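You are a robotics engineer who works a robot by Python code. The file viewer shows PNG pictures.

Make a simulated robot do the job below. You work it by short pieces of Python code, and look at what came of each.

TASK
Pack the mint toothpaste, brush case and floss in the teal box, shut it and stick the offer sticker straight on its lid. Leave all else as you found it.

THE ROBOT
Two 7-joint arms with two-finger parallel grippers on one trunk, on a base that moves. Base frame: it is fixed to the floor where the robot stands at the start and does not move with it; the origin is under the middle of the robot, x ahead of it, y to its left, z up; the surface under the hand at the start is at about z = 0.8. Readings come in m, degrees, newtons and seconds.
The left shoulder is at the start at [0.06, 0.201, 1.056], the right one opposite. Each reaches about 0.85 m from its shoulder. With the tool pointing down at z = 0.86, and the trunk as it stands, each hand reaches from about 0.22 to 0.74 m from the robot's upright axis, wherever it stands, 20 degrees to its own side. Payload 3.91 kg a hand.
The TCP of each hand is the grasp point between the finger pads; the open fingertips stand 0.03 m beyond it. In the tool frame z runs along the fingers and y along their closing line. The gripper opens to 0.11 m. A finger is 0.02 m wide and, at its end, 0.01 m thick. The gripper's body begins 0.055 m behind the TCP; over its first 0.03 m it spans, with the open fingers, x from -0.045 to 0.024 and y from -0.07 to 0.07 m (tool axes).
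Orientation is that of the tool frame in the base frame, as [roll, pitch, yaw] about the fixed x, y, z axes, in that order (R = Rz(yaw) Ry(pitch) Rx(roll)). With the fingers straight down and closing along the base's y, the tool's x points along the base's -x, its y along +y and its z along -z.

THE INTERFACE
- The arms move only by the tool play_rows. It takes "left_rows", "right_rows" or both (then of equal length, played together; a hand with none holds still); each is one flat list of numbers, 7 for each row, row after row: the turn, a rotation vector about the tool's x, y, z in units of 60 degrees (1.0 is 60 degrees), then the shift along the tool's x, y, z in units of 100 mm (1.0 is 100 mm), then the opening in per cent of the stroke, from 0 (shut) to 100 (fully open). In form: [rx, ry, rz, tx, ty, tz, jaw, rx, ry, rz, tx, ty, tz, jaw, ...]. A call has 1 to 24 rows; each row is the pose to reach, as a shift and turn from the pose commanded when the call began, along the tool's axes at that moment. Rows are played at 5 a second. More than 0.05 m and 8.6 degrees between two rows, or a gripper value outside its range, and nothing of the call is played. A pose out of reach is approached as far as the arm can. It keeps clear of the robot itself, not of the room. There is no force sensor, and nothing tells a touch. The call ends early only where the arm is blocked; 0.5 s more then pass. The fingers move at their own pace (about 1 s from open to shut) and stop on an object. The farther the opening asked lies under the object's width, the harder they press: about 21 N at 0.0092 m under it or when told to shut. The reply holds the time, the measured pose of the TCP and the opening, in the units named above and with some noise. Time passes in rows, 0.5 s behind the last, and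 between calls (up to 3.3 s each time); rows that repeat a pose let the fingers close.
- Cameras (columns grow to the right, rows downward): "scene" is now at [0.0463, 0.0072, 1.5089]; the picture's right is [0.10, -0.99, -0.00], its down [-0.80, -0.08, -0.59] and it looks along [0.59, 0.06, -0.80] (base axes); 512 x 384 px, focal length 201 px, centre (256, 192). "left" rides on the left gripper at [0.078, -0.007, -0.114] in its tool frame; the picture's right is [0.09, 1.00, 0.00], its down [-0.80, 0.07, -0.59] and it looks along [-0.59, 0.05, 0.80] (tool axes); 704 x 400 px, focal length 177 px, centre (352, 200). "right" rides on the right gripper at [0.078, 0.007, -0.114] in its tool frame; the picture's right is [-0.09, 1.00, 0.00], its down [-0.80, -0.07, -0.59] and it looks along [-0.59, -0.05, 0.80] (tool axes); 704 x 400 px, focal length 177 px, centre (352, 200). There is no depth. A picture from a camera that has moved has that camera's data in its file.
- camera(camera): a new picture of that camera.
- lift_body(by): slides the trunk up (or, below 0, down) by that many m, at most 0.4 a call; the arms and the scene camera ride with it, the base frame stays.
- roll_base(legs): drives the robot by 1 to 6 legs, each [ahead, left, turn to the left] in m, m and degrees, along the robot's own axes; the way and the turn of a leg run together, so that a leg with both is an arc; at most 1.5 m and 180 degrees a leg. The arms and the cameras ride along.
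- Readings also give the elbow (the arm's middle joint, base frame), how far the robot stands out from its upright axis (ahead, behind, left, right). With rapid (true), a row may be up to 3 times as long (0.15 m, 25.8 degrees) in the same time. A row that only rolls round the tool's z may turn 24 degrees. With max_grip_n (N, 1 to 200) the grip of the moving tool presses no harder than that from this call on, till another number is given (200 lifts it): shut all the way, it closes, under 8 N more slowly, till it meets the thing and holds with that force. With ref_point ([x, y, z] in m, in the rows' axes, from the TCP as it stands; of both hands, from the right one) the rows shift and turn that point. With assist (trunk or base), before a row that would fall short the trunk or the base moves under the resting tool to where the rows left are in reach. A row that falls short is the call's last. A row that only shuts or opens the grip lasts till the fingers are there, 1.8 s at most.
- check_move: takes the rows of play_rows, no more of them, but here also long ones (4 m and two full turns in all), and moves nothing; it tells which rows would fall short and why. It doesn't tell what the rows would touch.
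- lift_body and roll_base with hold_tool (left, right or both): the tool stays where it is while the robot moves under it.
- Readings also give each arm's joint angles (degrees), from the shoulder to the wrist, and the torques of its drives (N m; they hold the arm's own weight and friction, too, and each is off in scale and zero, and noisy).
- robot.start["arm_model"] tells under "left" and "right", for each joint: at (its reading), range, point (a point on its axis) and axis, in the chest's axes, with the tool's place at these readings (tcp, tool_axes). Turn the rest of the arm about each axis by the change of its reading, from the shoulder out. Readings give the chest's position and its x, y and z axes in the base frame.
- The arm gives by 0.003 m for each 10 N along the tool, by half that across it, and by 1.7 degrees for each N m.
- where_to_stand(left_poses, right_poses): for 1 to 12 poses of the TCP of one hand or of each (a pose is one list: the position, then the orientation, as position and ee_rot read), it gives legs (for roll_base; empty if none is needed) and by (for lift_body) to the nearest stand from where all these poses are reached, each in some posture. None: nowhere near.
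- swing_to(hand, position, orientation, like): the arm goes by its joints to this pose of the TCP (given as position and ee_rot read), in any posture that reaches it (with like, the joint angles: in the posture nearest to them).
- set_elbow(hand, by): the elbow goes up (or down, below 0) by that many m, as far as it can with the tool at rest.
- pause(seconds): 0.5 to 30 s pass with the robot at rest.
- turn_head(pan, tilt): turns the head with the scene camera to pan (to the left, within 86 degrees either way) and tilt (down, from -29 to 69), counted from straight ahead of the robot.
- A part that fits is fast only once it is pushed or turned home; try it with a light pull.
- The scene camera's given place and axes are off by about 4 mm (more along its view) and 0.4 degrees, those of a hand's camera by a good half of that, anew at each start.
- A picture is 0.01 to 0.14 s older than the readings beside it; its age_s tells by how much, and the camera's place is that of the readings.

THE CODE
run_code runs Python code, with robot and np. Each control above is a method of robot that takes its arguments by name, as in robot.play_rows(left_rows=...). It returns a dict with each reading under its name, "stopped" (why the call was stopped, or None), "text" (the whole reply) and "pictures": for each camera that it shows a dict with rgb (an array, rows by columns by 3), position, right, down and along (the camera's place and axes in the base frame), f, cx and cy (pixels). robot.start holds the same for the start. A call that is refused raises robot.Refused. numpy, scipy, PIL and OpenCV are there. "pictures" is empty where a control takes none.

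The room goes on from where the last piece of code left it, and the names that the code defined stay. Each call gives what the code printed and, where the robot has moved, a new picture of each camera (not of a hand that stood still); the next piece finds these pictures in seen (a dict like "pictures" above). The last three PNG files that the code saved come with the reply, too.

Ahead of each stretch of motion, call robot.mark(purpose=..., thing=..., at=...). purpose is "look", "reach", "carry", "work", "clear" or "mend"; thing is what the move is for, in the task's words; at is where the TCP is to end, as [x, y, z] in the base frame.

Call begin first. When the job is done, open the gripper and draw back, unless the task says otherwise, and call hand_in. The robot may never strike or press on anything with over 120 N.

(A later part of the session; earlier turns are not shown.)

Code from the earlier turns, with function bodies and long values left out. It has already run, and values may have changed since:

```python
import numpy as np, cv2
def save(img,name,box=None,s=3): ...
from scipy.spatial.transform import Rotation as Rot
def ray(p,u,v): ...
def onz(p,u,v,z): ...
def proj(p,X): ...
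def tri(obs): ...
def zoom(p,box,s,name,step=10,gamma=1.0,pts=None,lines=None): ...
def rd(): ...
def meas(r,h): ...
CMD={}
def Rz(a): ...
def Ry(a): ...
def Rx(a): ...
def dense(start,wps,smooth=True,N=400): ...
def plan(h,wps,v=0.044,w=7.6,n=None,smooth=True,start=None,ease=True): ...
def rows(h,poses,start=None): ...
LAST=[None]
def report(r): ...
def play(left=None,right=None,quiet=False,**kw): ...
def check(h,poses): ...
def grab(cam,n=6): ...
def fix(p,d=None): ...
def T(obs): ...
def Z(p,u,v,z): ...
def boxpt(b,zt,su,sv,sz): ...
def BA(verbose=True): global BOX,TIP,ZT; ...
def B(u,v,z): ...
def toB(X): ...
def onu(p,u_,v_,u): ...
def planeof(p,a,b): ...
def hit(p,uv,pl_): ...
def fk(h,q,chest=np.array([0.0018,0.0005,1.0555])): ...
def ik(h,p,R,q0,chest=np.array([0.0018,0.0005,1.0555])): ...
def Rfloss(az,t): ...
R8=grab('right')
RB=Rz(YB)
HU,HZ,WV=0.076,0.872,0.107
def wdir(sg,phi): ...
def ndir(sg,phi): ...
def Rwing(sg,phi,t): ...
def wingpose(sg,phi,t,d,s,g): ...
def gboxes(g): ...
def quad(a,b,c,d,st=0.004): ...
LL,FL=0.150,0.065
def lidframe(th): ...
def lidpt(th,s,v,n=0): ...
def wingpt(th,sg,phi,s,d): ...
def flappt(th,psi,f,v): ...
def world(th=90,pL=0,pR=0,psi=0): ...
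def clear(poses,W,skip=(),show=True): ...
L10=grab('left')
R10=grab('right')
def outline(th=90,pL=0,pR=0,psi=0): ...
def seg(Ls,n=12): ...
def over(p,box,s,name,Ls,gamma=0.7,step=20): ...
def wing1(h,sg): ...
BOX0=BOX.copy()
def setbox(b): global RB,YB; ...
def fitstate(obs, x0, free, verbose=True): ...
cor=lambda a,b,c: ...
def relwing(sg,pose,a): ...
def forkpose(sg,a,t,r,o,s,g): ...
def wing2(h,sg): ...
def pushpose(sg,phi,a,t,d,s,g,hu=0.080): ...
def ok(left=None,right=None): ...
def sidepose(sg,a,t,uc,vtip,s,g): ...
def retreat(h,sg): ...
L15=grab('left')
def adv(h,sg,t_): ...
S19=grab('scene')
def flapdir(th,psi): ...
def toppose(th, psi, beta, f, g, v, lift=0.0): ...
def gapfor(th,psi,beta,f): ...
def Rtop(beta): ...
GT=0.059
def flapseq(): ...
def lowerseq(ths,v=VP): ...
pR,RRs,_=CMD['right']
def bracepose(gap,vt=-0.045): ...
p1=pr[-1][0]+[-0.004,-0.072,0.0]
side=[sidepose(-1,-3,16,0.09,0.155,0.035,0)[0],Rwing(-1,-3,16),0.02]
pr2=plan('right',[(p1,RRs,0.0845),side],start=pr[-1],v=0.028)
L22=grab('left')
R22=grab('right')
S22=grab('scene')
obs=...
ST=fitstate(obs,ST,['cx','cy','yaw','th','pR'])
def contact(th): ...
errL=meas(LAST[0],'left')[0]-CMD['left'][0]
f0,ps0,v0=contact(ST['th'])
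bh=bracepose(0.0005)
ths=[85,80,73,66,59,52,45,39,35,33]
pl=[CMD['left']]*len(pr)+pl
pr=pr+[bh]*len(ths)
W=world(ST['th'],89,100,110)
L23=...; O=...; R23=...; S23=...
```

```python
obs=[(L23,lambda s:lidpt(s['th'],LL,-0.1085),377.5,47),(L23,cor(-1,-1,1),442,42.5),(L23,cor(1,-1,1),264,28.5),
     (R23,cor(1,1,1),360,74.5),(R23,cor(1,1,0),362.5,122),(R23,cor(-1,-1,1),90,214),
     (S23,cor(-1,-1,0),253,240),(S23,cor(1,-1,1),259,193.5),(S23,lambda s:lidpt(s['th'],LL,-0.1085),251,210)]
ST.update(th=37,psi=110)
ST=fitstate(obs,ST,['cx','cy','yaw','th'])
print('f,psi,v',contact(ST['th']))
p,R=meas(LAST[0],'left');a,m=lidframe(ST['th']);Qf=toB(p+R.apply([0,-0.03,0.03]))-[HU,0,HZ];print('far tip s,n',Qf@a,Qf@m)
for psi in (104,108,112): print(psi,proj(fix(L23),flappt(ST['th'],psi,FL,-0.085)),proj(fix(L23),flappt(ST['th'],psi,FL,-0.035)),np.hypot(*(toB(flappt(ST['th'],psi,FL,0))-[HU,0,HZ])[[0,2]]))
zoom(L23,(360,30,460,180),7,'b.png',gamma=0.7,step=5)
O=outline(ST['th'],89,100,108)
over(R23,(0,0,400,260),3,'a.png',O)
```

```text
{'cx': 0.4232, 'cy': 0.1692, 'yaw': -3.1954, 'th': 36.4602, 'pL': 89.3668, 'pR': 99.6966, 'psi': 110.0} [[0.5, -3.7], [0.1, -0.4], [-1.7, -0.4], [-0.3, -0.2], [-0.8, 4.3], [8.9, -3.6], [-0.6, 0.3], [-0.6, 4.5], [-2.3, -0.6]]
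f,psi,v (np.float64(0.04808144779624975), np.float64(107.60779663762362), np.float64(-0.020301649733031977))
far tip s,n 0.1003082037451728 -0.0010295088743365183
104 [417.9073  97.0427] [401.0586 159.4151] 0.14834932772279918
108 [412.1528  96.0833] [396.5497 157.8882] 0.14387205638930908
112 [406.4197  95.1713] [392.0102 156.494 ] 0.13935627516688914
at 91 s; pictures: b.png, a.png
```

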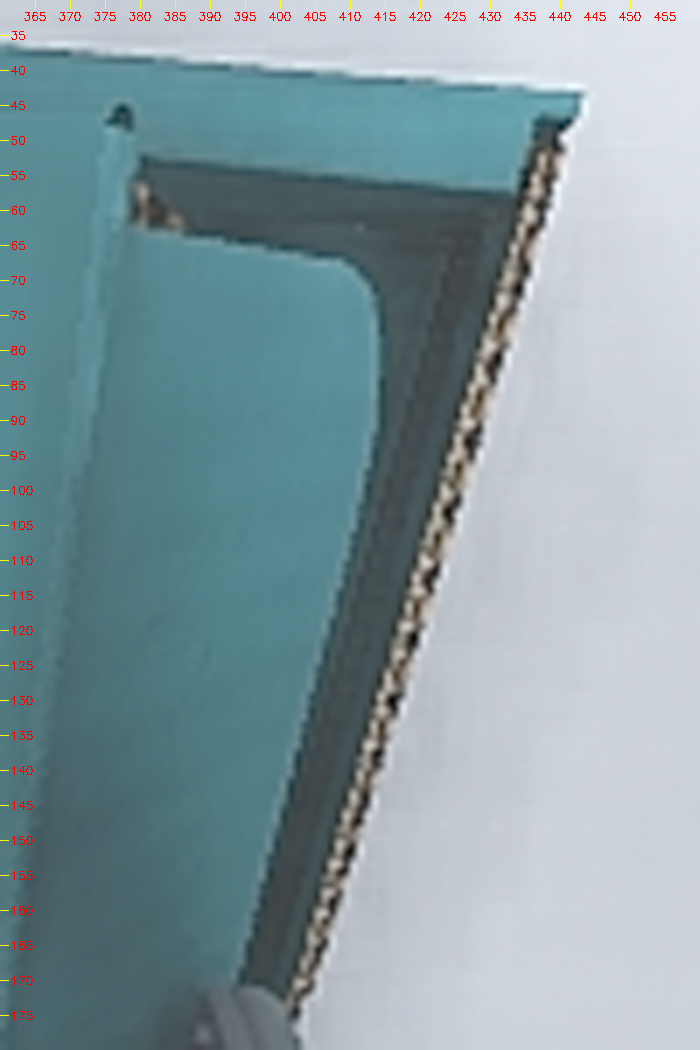

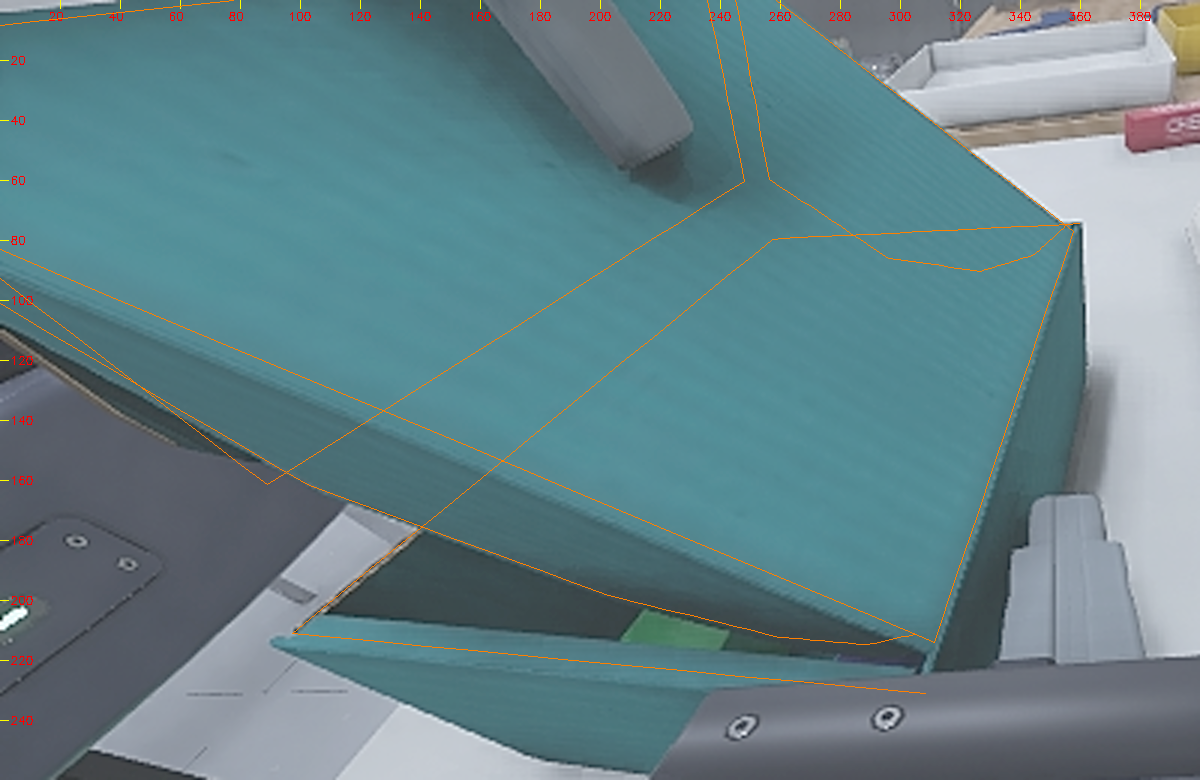

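```python
hp=B(HU,0,HZ);ax=RB.apply([0,1,0])
p0,R0c,g0=CMD['left'];e0=meas(LAST[0],'left')[0]-p0
def about(dth):
    Q=Rot.from_rotvec(-ax*np.radians(dth));return [hp+Q.apply(p0+e0-hp)-e0,Q*R0c,g0]
pl=[about(d) for d in (2.5,6,9.5,12.5,14.3)]
for p,R,g in pl: print(toB(p+e0+R.apply([0,g/2,0.03])),toB(p+e0+R.apply([0,g/2+0.009,0.029])))
if ok(pl):
    robot.mark(purpose='work',thing='teal box, tuck flap',at=pl[-1][0].tolist())
    r=play(pl)
    L24=grab('left');R24=grab('right');S24=grab('scene')
    zoom(L24,(330,20,480,200),6,'b.png',gamma=0.7,step=5)
    O=outline(22.2,89,100,108)
    over(R24,(0,0,400,260),3,'a.png',O)
```

```text
[-0.0632 -0.0206  0.9103] [-0.0721 -0.0206  0.9085]
[-0.0653 -0.0206  0.9018] [-0.074  -0.0206  0.8994]
[-0.0669 -0.0206  0.8931] [-0.0754 -0.0206  0.8902]
[-0.0678 -0.0206  0.8856] [-0.0762 -0.0206  0.8822]
[-0.0681 -0.0206  0.8811] [-0.0764 -0.0206  0.8774]
every row is in reach
left [0.3663 0.151  0.9212] err mm [-2.5 -0.7  0.1] deg [ 0.1  0.2 -0.2] open 0.0597 q [-59.8, 27.2, -50.0, 142.1, 35.3, -6.5, 63.1] tau [-2.52, -4.75, -0.72, -3.75, -0.19, -0.44, -0.01]
right [0.516  0.0928 0.8524] err mm [ 1.8  2.  -0.9] deg [ 0.1  0.1 -0.1] open 0.0001 q [33.9, 108.8, 82.0, 76.9, 126.8, -52.8, -73.4] tau [-7.45, -13.14, 6.6, 4.48, 1.25, 0.02, -0.03]
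t 91.9 stopped None chest [0.0014, -0.0006, 1.056]
at 92 s; pictures: scene, left, b.png, a.png
```

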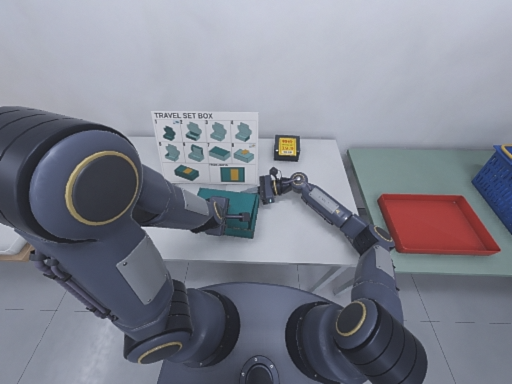

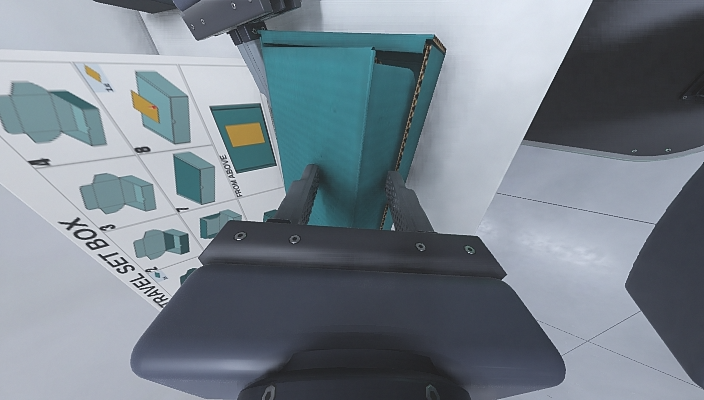

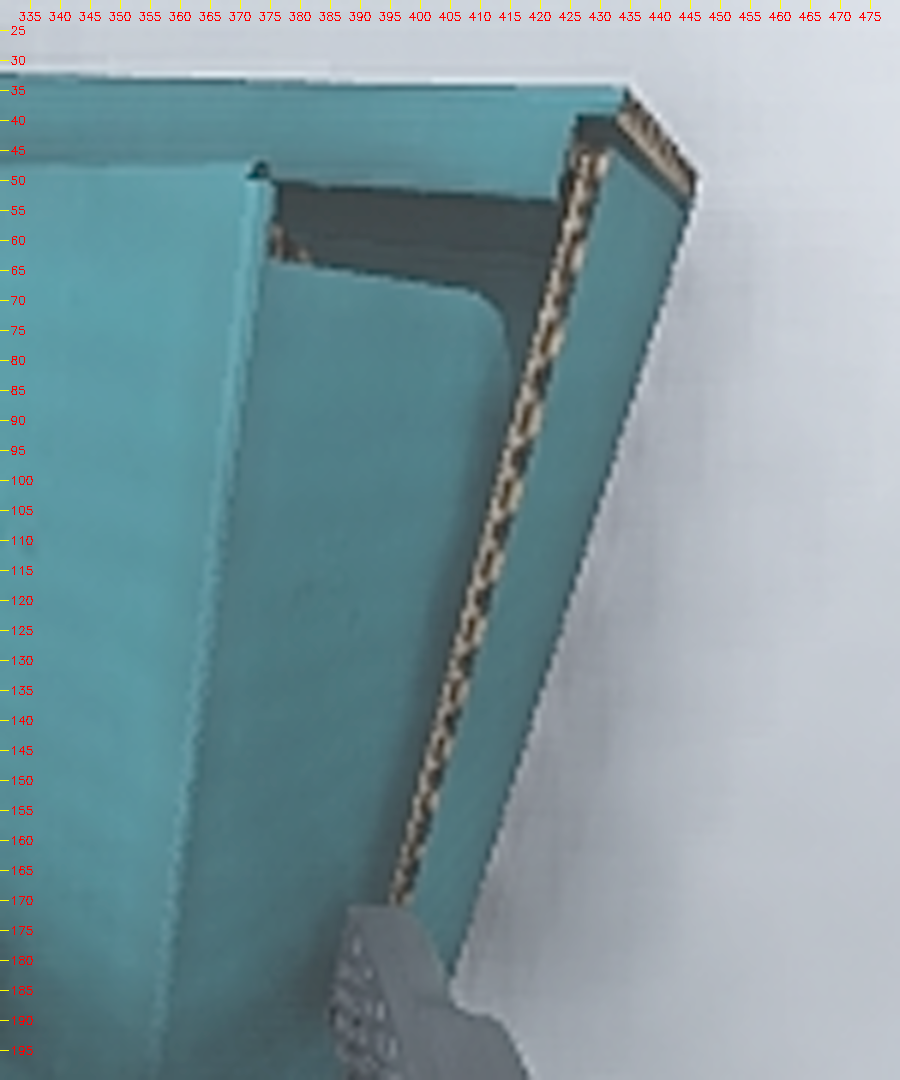

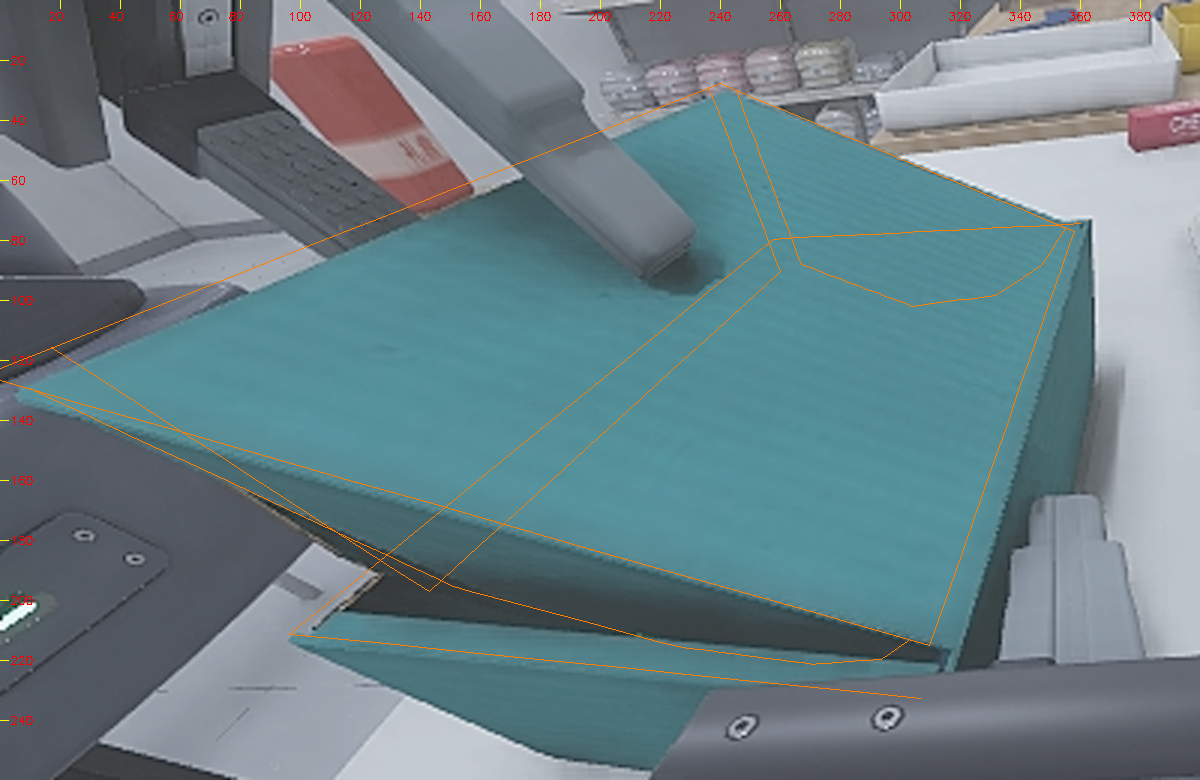

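```python
e0=meas(LAST[0],'left')[0]-CMD['left'][0]
p,R=meas(LAST[0],'left');Qf=toB(p+R.apply([0,-GT/2,0.03]));print(Qf,np.hypot(Qf[0]-HU,Qf[2]-HZ))
def farpose(th,beta,s=0.0995):
    R=Rtop(beta);return [lidpt(th,s,Qf[1],-0.0012)-R.apply([0,-GT/2,0.03])-e0*[1,1,0],R,GT]
pl=[farpose(*a) for a in ((20.5,26),(18,19.5),(14.5,13),(10,7),(5.5,3),(2,0.5),(0,0),(-1,0))]
pl+=[pl[-1]]*5
print(pl[0][0]-CMD['left'][0])
if ok(pl):
    robot.mark(purpose='work',thing='teal box, lid',at=pl[-1][0].tolist())
    r=play(pl)
    L25=grab('left');R25=grab('right');S25=grab('scene')
    zoom(L25,(220,10,520,230),4,'b.png',gamma=0.7,step=10)
    zoom(R25,(60,50,400,270),4,'a.png',gamma=0.7,step=10)
```

```text
[-0.0154 -0.0214  0.9098] 0.09884602008667304
[-0.0006 -0.      0.0009]
every row is in reach
left [0.3695 0.1505 0.9078] err mm [-2.1 -1.   6.3] deg [-0.1 -1.1 -0.1] open 0.0581 q [-62.0, 46.4, -64.7, 122.3, 33.9, 39.8, 65.0] tau [-0.6, -4.49, -0.21, -1.49, 0.01, 0.05, 0.02]
right [0.5134 0.0918 0.8524] err mm [-0.8  1.  -0.9] deg [0.2 0.1 0.1] open 0.0001 q [33.9, 108.9, 82.0, 76.8, 126.8, -52.9, -73.6] tau [-6.04, -14.37, 6.5, 3.89, 0.85, 0.29, 0.03]
t 94.6 stopped None chest [0.0008, -0.0001, 1.0561]
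at 95 s; pictures: scene, left, b.png, a.png
```

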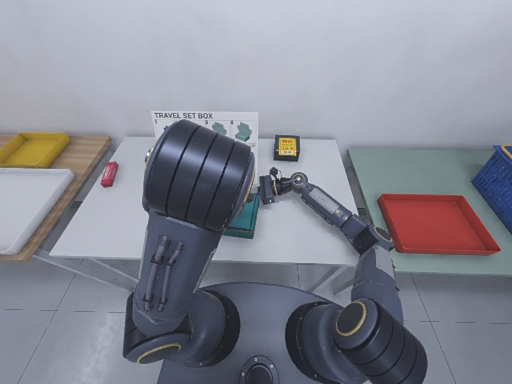

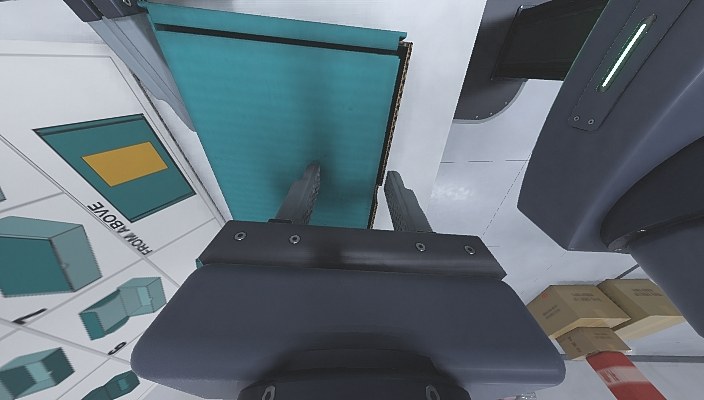

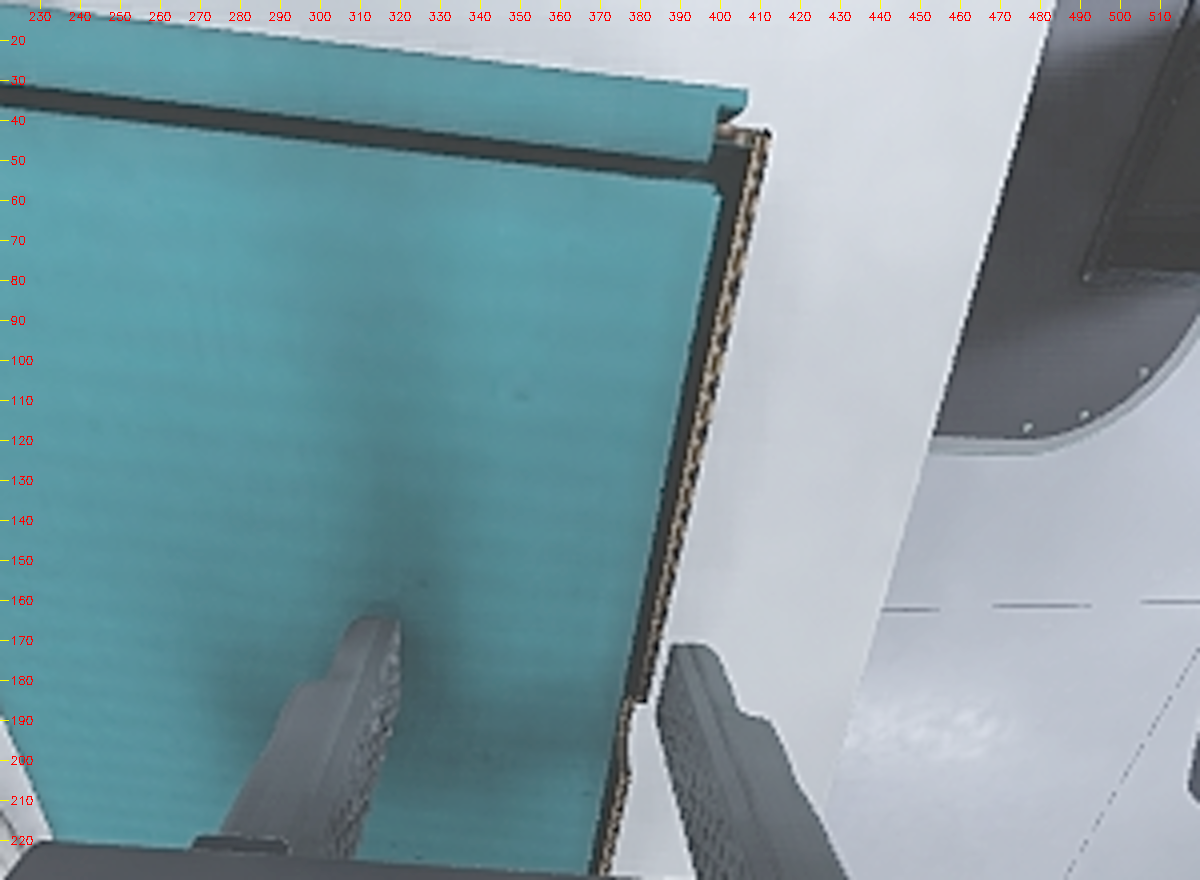

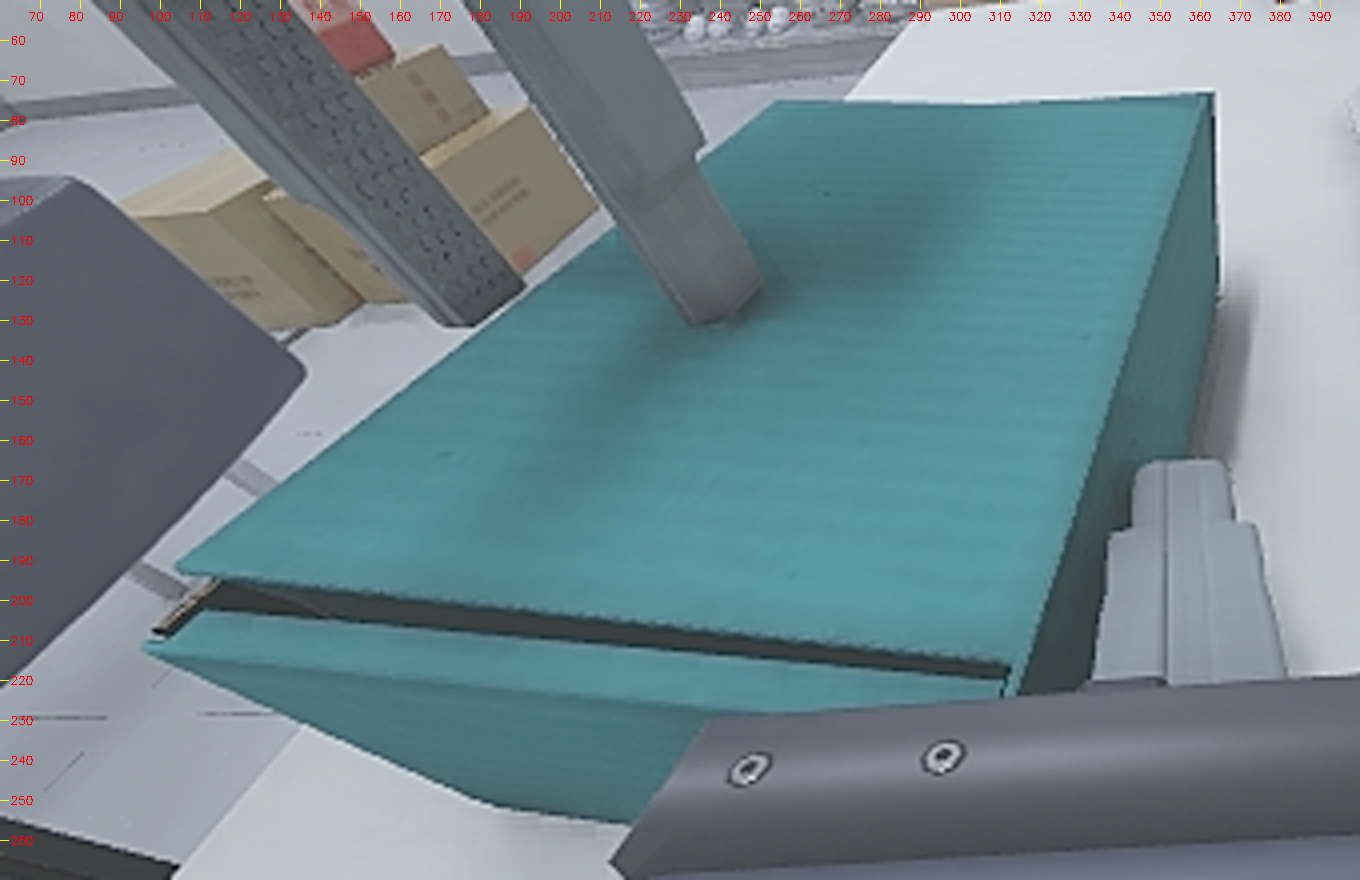

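```python
for n,o in dict(lid_front_right=[(L25,399.5,56),(R25,104,192)],side_front_outer=[(L25,406.7,32.5),(R25,95.5,211.5)],side_front_inner=[(L25,397.5,50),(R25,110,202.5)],frontwall_end=[(L25,412,43),(R25,98.5,207.5)]).items():
    X,e=T(o);print(n,toB(X),e)
zoom(L25,(120,0,220,70),10,'b.png',gamma=0.7,step=5)
zoom(R25,(85,165,175,235),12,'a.png',gamma=0.5,step=5)
zoom(R25,(270,190,340,235),14,'c.png',gamma=0.5,step=5)
```

```text
lid_front_right [-0.0707 -0.1092  0.8813] [[0.7, -1.5], [1.5, -0.7]]
side_front_outer [-0.0735 -0.1208  0.8744] [[1.0, -2.1], [2.0, -1.0]]
side_front_inner [-0.0701 -0.1128  0.8747] [[1.1, -2.4], [2.3, -1.2]]
frontwall_end [-0.0783 -0.1168  0.873 ] [[1.1, -2.2], [2.1, -1.0]]
at 95 s; pictures: b.png, a.png, c.png
```

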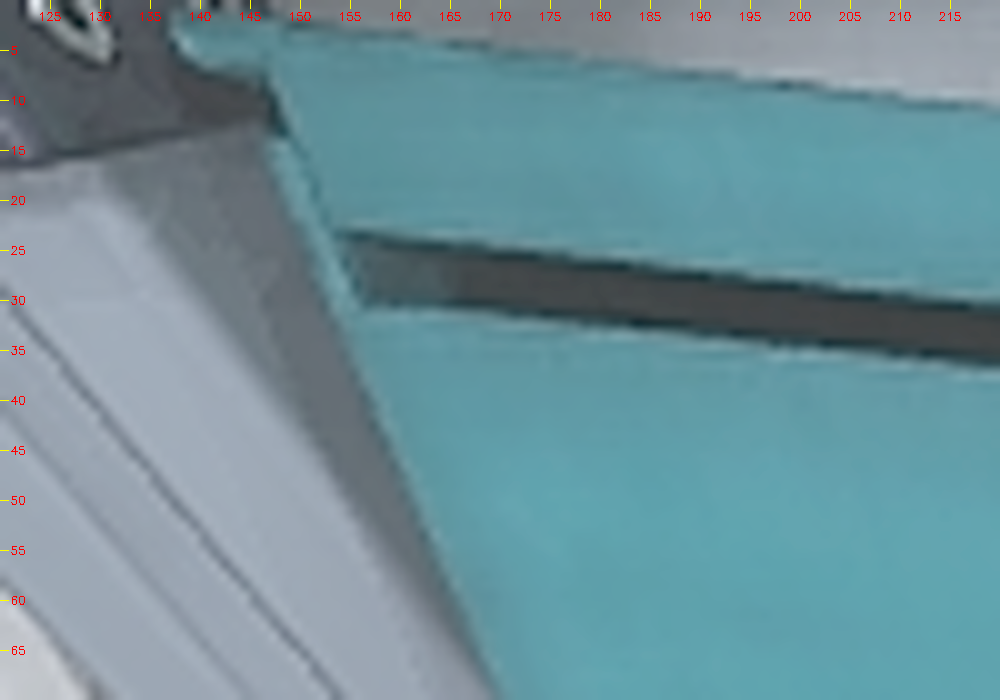

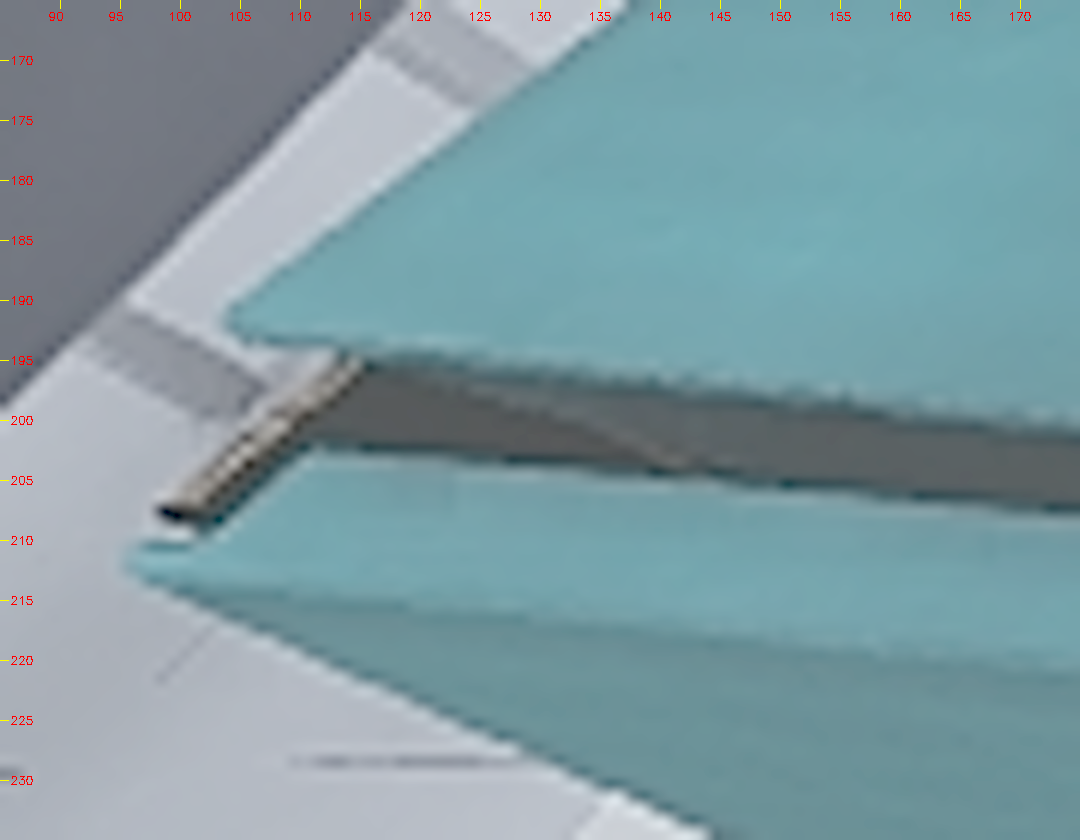

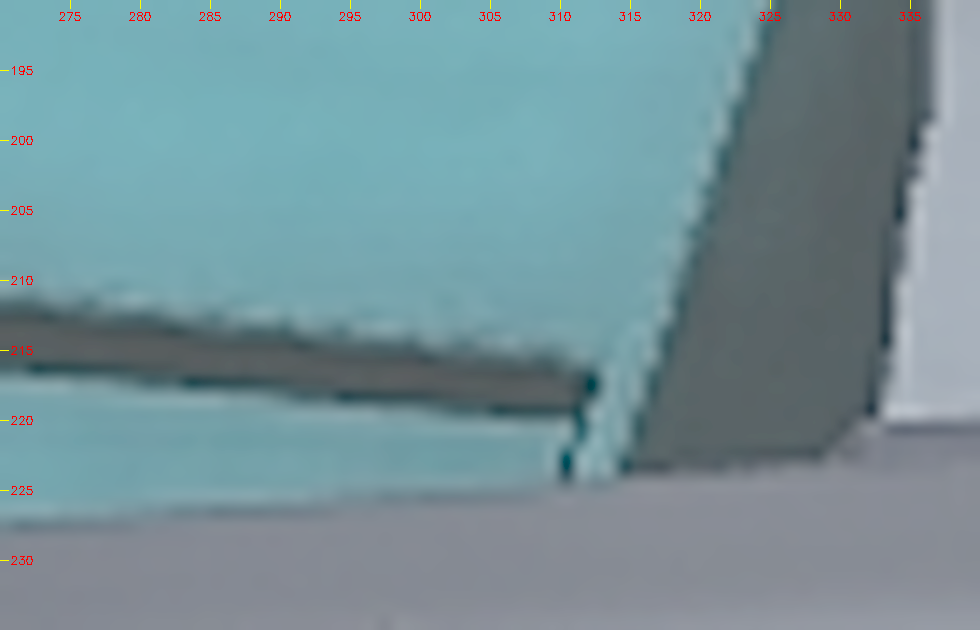

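```python
HZ_=HZ
for phi in (90,100,110,120,130):
    print(phi,[np.round(proj(fix(R25),wingpt(3.3,-1,phi,0.144-d/3,d)+RB.apply([0.002,-0.001,0.001])),1).tolist() for d in (0,0.01,0.02,0.03)])
print(proj(fix(R25),lidpt(3.3,0.15,-0.1085)+RB.apply([0.002,-0.001,0.001])))
# last good views of the contents
sv=BOX.copy()
setbox([0.4111,0.1522,np.radians(0.3388)])
print('S19 brush',[toB(Z(S19,u,v,0.82)).round(4) for u,v in ((208,205.5),(253.8,208.5),(253.5,214),(207,211))])
print('S19 paste',[toB(Z(S19,u,v,0.83)).round(4) for u,v in ((216.5,218),(251.8,221),(251,229))],'floss',[toB(Z(S19,u,v,0.82)).round(4) for u,v in ((206.3,216.7),(203.8,226))])
setbox(sv)
zoom(L15,(340,60,450,200),7,'b.png',gamma=0.6,step=5)
zoom(R22,(240,0,370,185),6,'a.png',gamma=0.6,step=5)
zoom(S23,(190,190,270,245),12,'c.png',gamma=0.5,step=5)
```

```text
90 [[110.5, 192.1], [129.7, 201.4], [146.8, 209.7], [162.0, 217.2]]
100 [[110.5, 192.1], [131.6, 199.4], [150.2, 205.8], [166.6, 211.5]]
110 [[110.5, 192.1], [133.1, 197.2], [152.7, 201.7], [169.9, 205.6]]
120 [[110.5, 192.1], [134.0, 194.9], [154.3, 197.4], [172.0, 199.5]]
130 [[110.5, 192.1], [134.3, 192.6], [154.9, 193.0], [172.8, 193.4]]
[103.2783 191.2464]
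S19 brush [array([0.0508, 0.0967, 0.82  ]), array([ 0.0523, -0.0893,  0.82  ]), array([ 0.0271, -0.0905,  0.82  ]), array([0.0251, 0.0948, 0.82  ])]
S19 paste [array([-0.0079,  0.048 ,  0.83  ]), array([-0.0093, -0.0877,  0.83  ]), array([-0.0423, -0.0881,  0.83  ])] floss [array([-0.0004,  0.0915,  0.82  ]), array([-0.0405,  0.0917,  0.82  ])]
at 95 s; pictures: b.png, a.png, c.png
```

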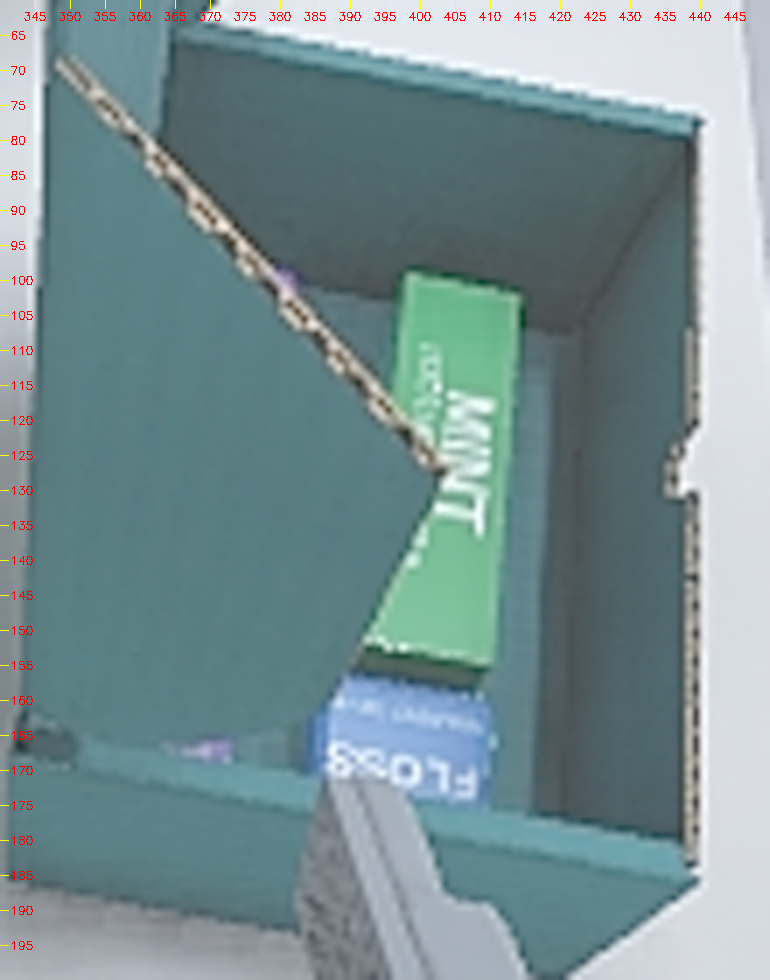

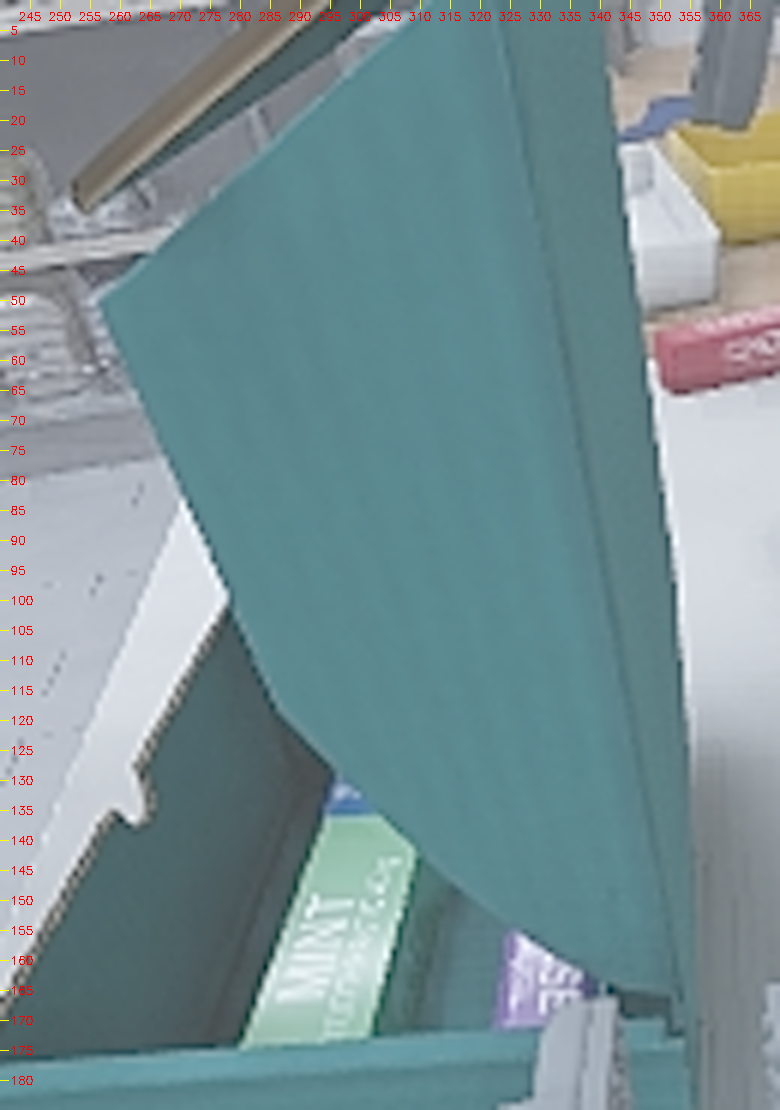

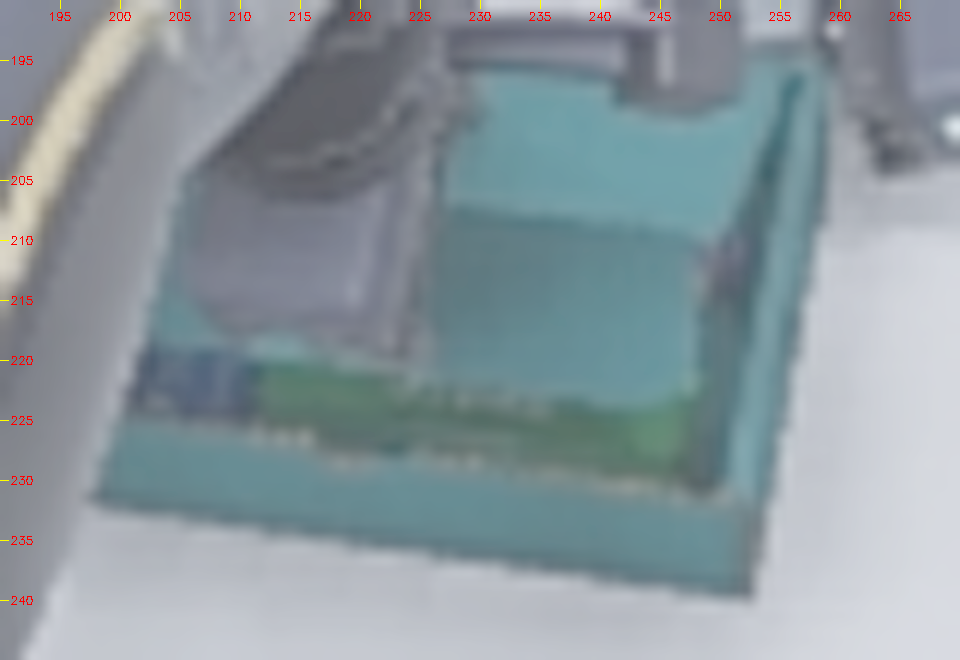

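```python
robot.mark(purpose='work',thing='teal box, lid',at=CMD['left'][0].tolist())
r=robot.pause(seconds=2.0);LAST[0]=r;report(r)
L26=grab('left');R26=grab('right')
zoom(R26,(85,165,175,235),12,'a.png',gamma=0.5,step=5)
setbox(BOX0);print('R8 brush left end',toB(Z(R8,349,41,0.818)),toB(Z(R8,378,20,0.804)),'R10',toB(Z(R10,337,101.5,0.822)),toB(Z(R10,312,106.5,0.82)),toB(Z(R10,322,105.5,0.804)),'L10',toB(Z(L10,369,101,0.822)),toB(Z(L10,397,101,0.83)),toB(Z(L10,382,104,0.804)));setbox(sv)
zoom(R8,(250,0,420,230),5,'b.png',gamma=0.6,step=10)
```

```text
left [0.3693 0.1517 0.905 ] err mm [-2.3  0.2  3.5] deg [-0.  -0.6 -0.1] open 0.0582 q [-61.5, 46.8, -64.2, 122.2, 34.1, 39.9, 64.9] tau [-1.24, -5.89, -1.36, -2.4, -0.12, -0.07, 0.0]
right [0.5135 0.0918 0.8525] err mm [-0.7  1.  -0.8] deg [0.2 0.1 0.1] open 0.0001 q [33.9, 108.8, 82.0, 76.9, 126.8, -52.9, -73.5] tau [-6.09, -13.94, 6.42, 4.05, 0.87, 0.31, 0.03]
t 96.6 stopped None chest [0.0013, -0.0001, 1.0561]
R8 brush left end [0.0383 0.0952 0.818 ] [0.0733 0.1098 0.804 ] R10 [0.0378 0.0954 0.822 ] [-0.0231  0.0899  0.82  ] [-0.0027  0.1075  0.804 ] L10 [ 0.0384 -0.0949  0.822 ] [-0.0262 -0.0948  0.83  ] [ 0.0031 -0.1095  0.804 ]
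at 97 s; pictures: scene, a.png, b.png
```

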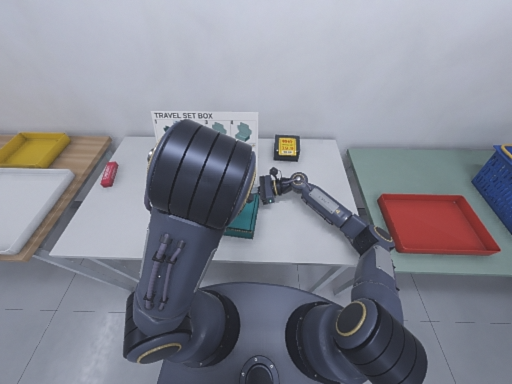

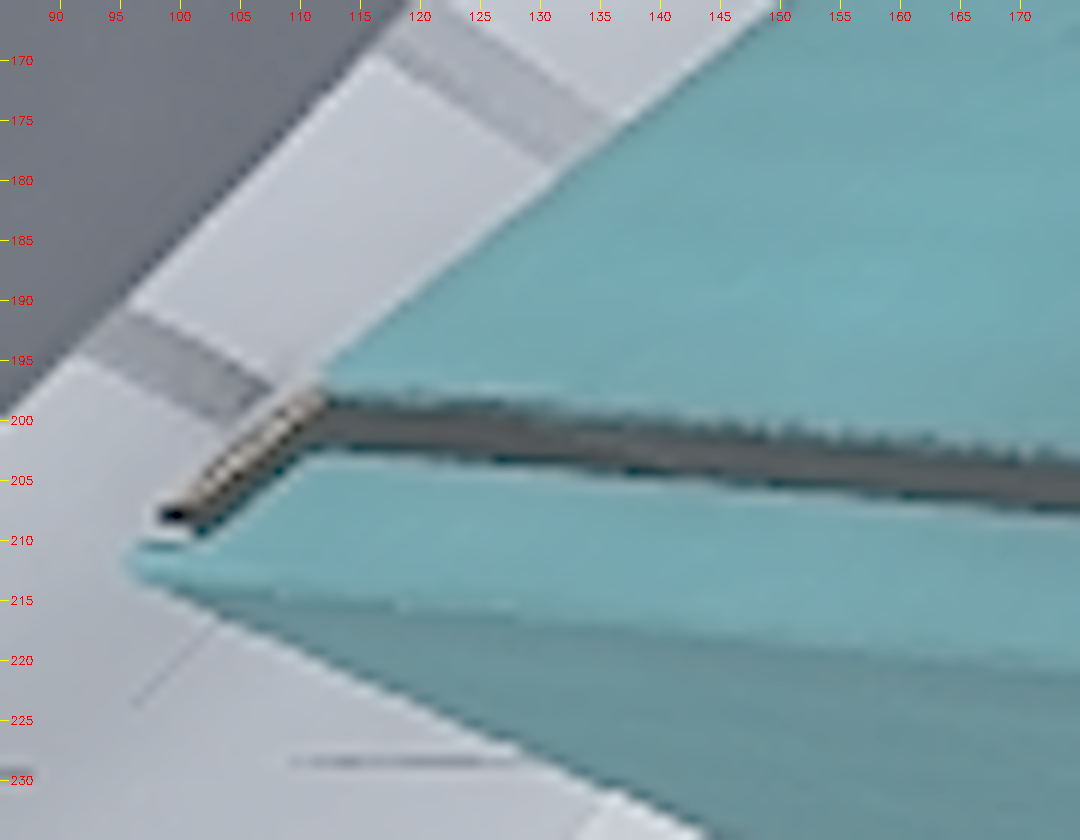

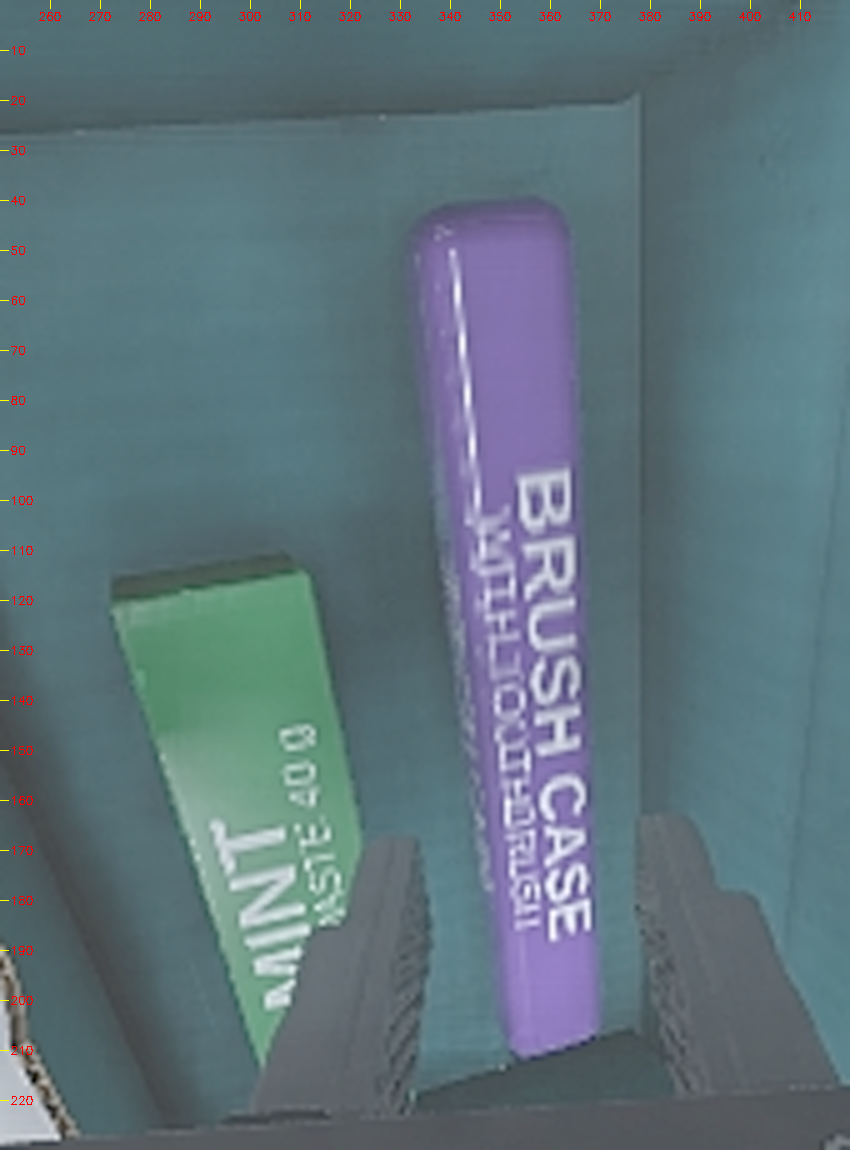

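```python
zoom(L26,(360,20,440,90),12,'b.png',gamma=0.7,step=5)
zoom(R26,(60,50,400,270),4,'a.png',gamma=0.7,step=10)
for z in (0.8813,0.878,0.876,0.8745): print(z,proj(fix(R26),B(-0.0707,-0.1092,z))-[1.5,-0.7])
```

```text
0.8813 [104.0288 192.1426]
0.878 [109.5827 195.2019]
0.876 [112.8375 196.9947]
0.8745 [115.2258 198.3102]
at 97 s; pictures: b.png, a.png
```

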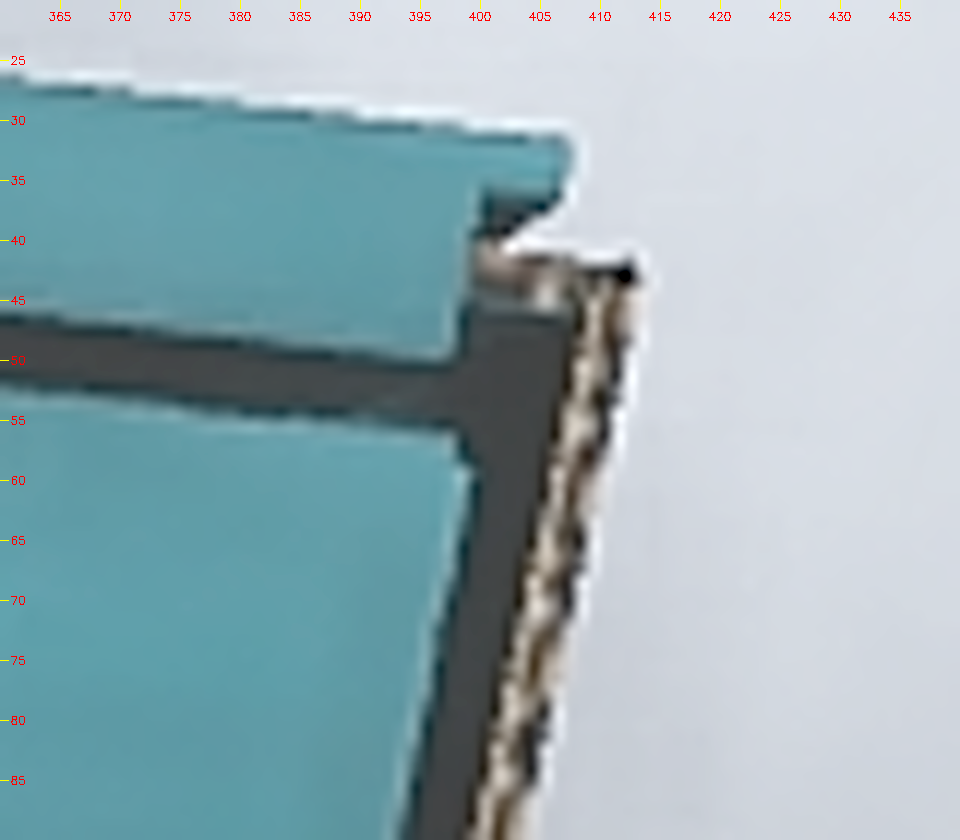

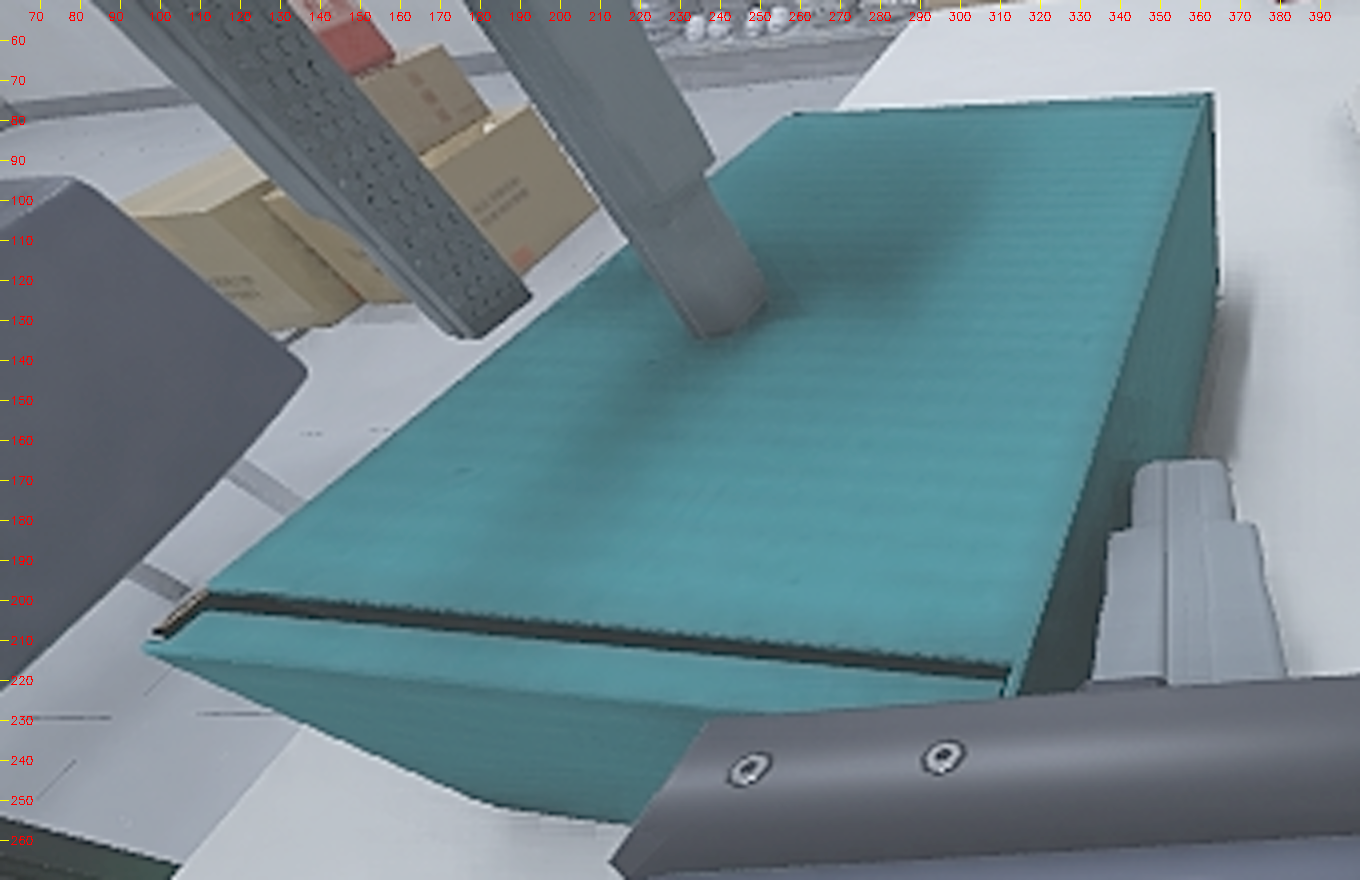

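```python
p,R=meas(LAST[0],'left');Qn=toB(p+R.apply([0,0.0291,0.03]));print(Qn)
e0=np.array([-0.0022,-0.0003,0.0005])
def nearpose(u,z,beta):
    R=Rtop(beta);return [B(u,Qn[1],z)-R.apply([0,GT/2,0.03])-e0,R,GT]
pl=[nearpose(Qn[0]-0.001,0.872,5),nearpose(Qn[0]-0.001,0.867,11),nearpose(Qn[0]+0.004,0.8665,12),nearpose(Qn[0]+0.008,0.8665,12),nearpose(Qn[0]+0.0105,0.8665,12),nearpose(Qn[0]+0.0105,0.8665,12)]
for p,R,g in pl: print(toB(p+e0+R.apply([0,-GT/2,0.03])))
if ok(pl):
    robot.mark(purpose='work',thing='teal box, front wall',at=pl[-1][0].tolist())
    r=play(pl)
    L27=grab('left');R27=grab('right')
    zoom(L27,(360,10,450,100),10,'b.png',gamma=0.7,step=5)
    zoom(R27,(60,50,400,270),4,'a.png',gamma=0.7,step=10)
```

```text
[-0.0817 -0.0204  0.8747]
[-0.0239 -0.0204  0.8771]
[-0.0248 -0.0204  0.8783]
[-0.02   -0.0204  0.8788]
[-0.016  -0.0204  0.8788]
[-0.0135 -0.0204  0.8788]
[-0.0135 -0.0204  0.8788]
every row is in reach
left [0.373  0.1511 0.9009] err mm [-2.8 -0.7 -0.6] deg [-0.2  0.5 -0.1] open 0.0598 q [-62.0, 41.3, -61.0, 129.5, 39.2, 23.3, 60.0] tau [-3.19, -7.93, -2.0, -4.96, 0.18, -0.92, 0.0]
right [0.5166 0.0908 0.8528] err mm [ 2.4  0.  -0.5] deg [ 0.3  0.1 -0.3] open 0.0001 q [34.0, 108.7, 82.1, 76.9, 126.7, -52.6, -73.4] tau [-7.19, -12.85, 5.44, 5.32, 1.11, -0.55, -0.02]
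t 98.3 stopped None chest [0.0018, -0.0013, 1.0554]
at 98 s; pictures: scene, left, b.png, a.png
```

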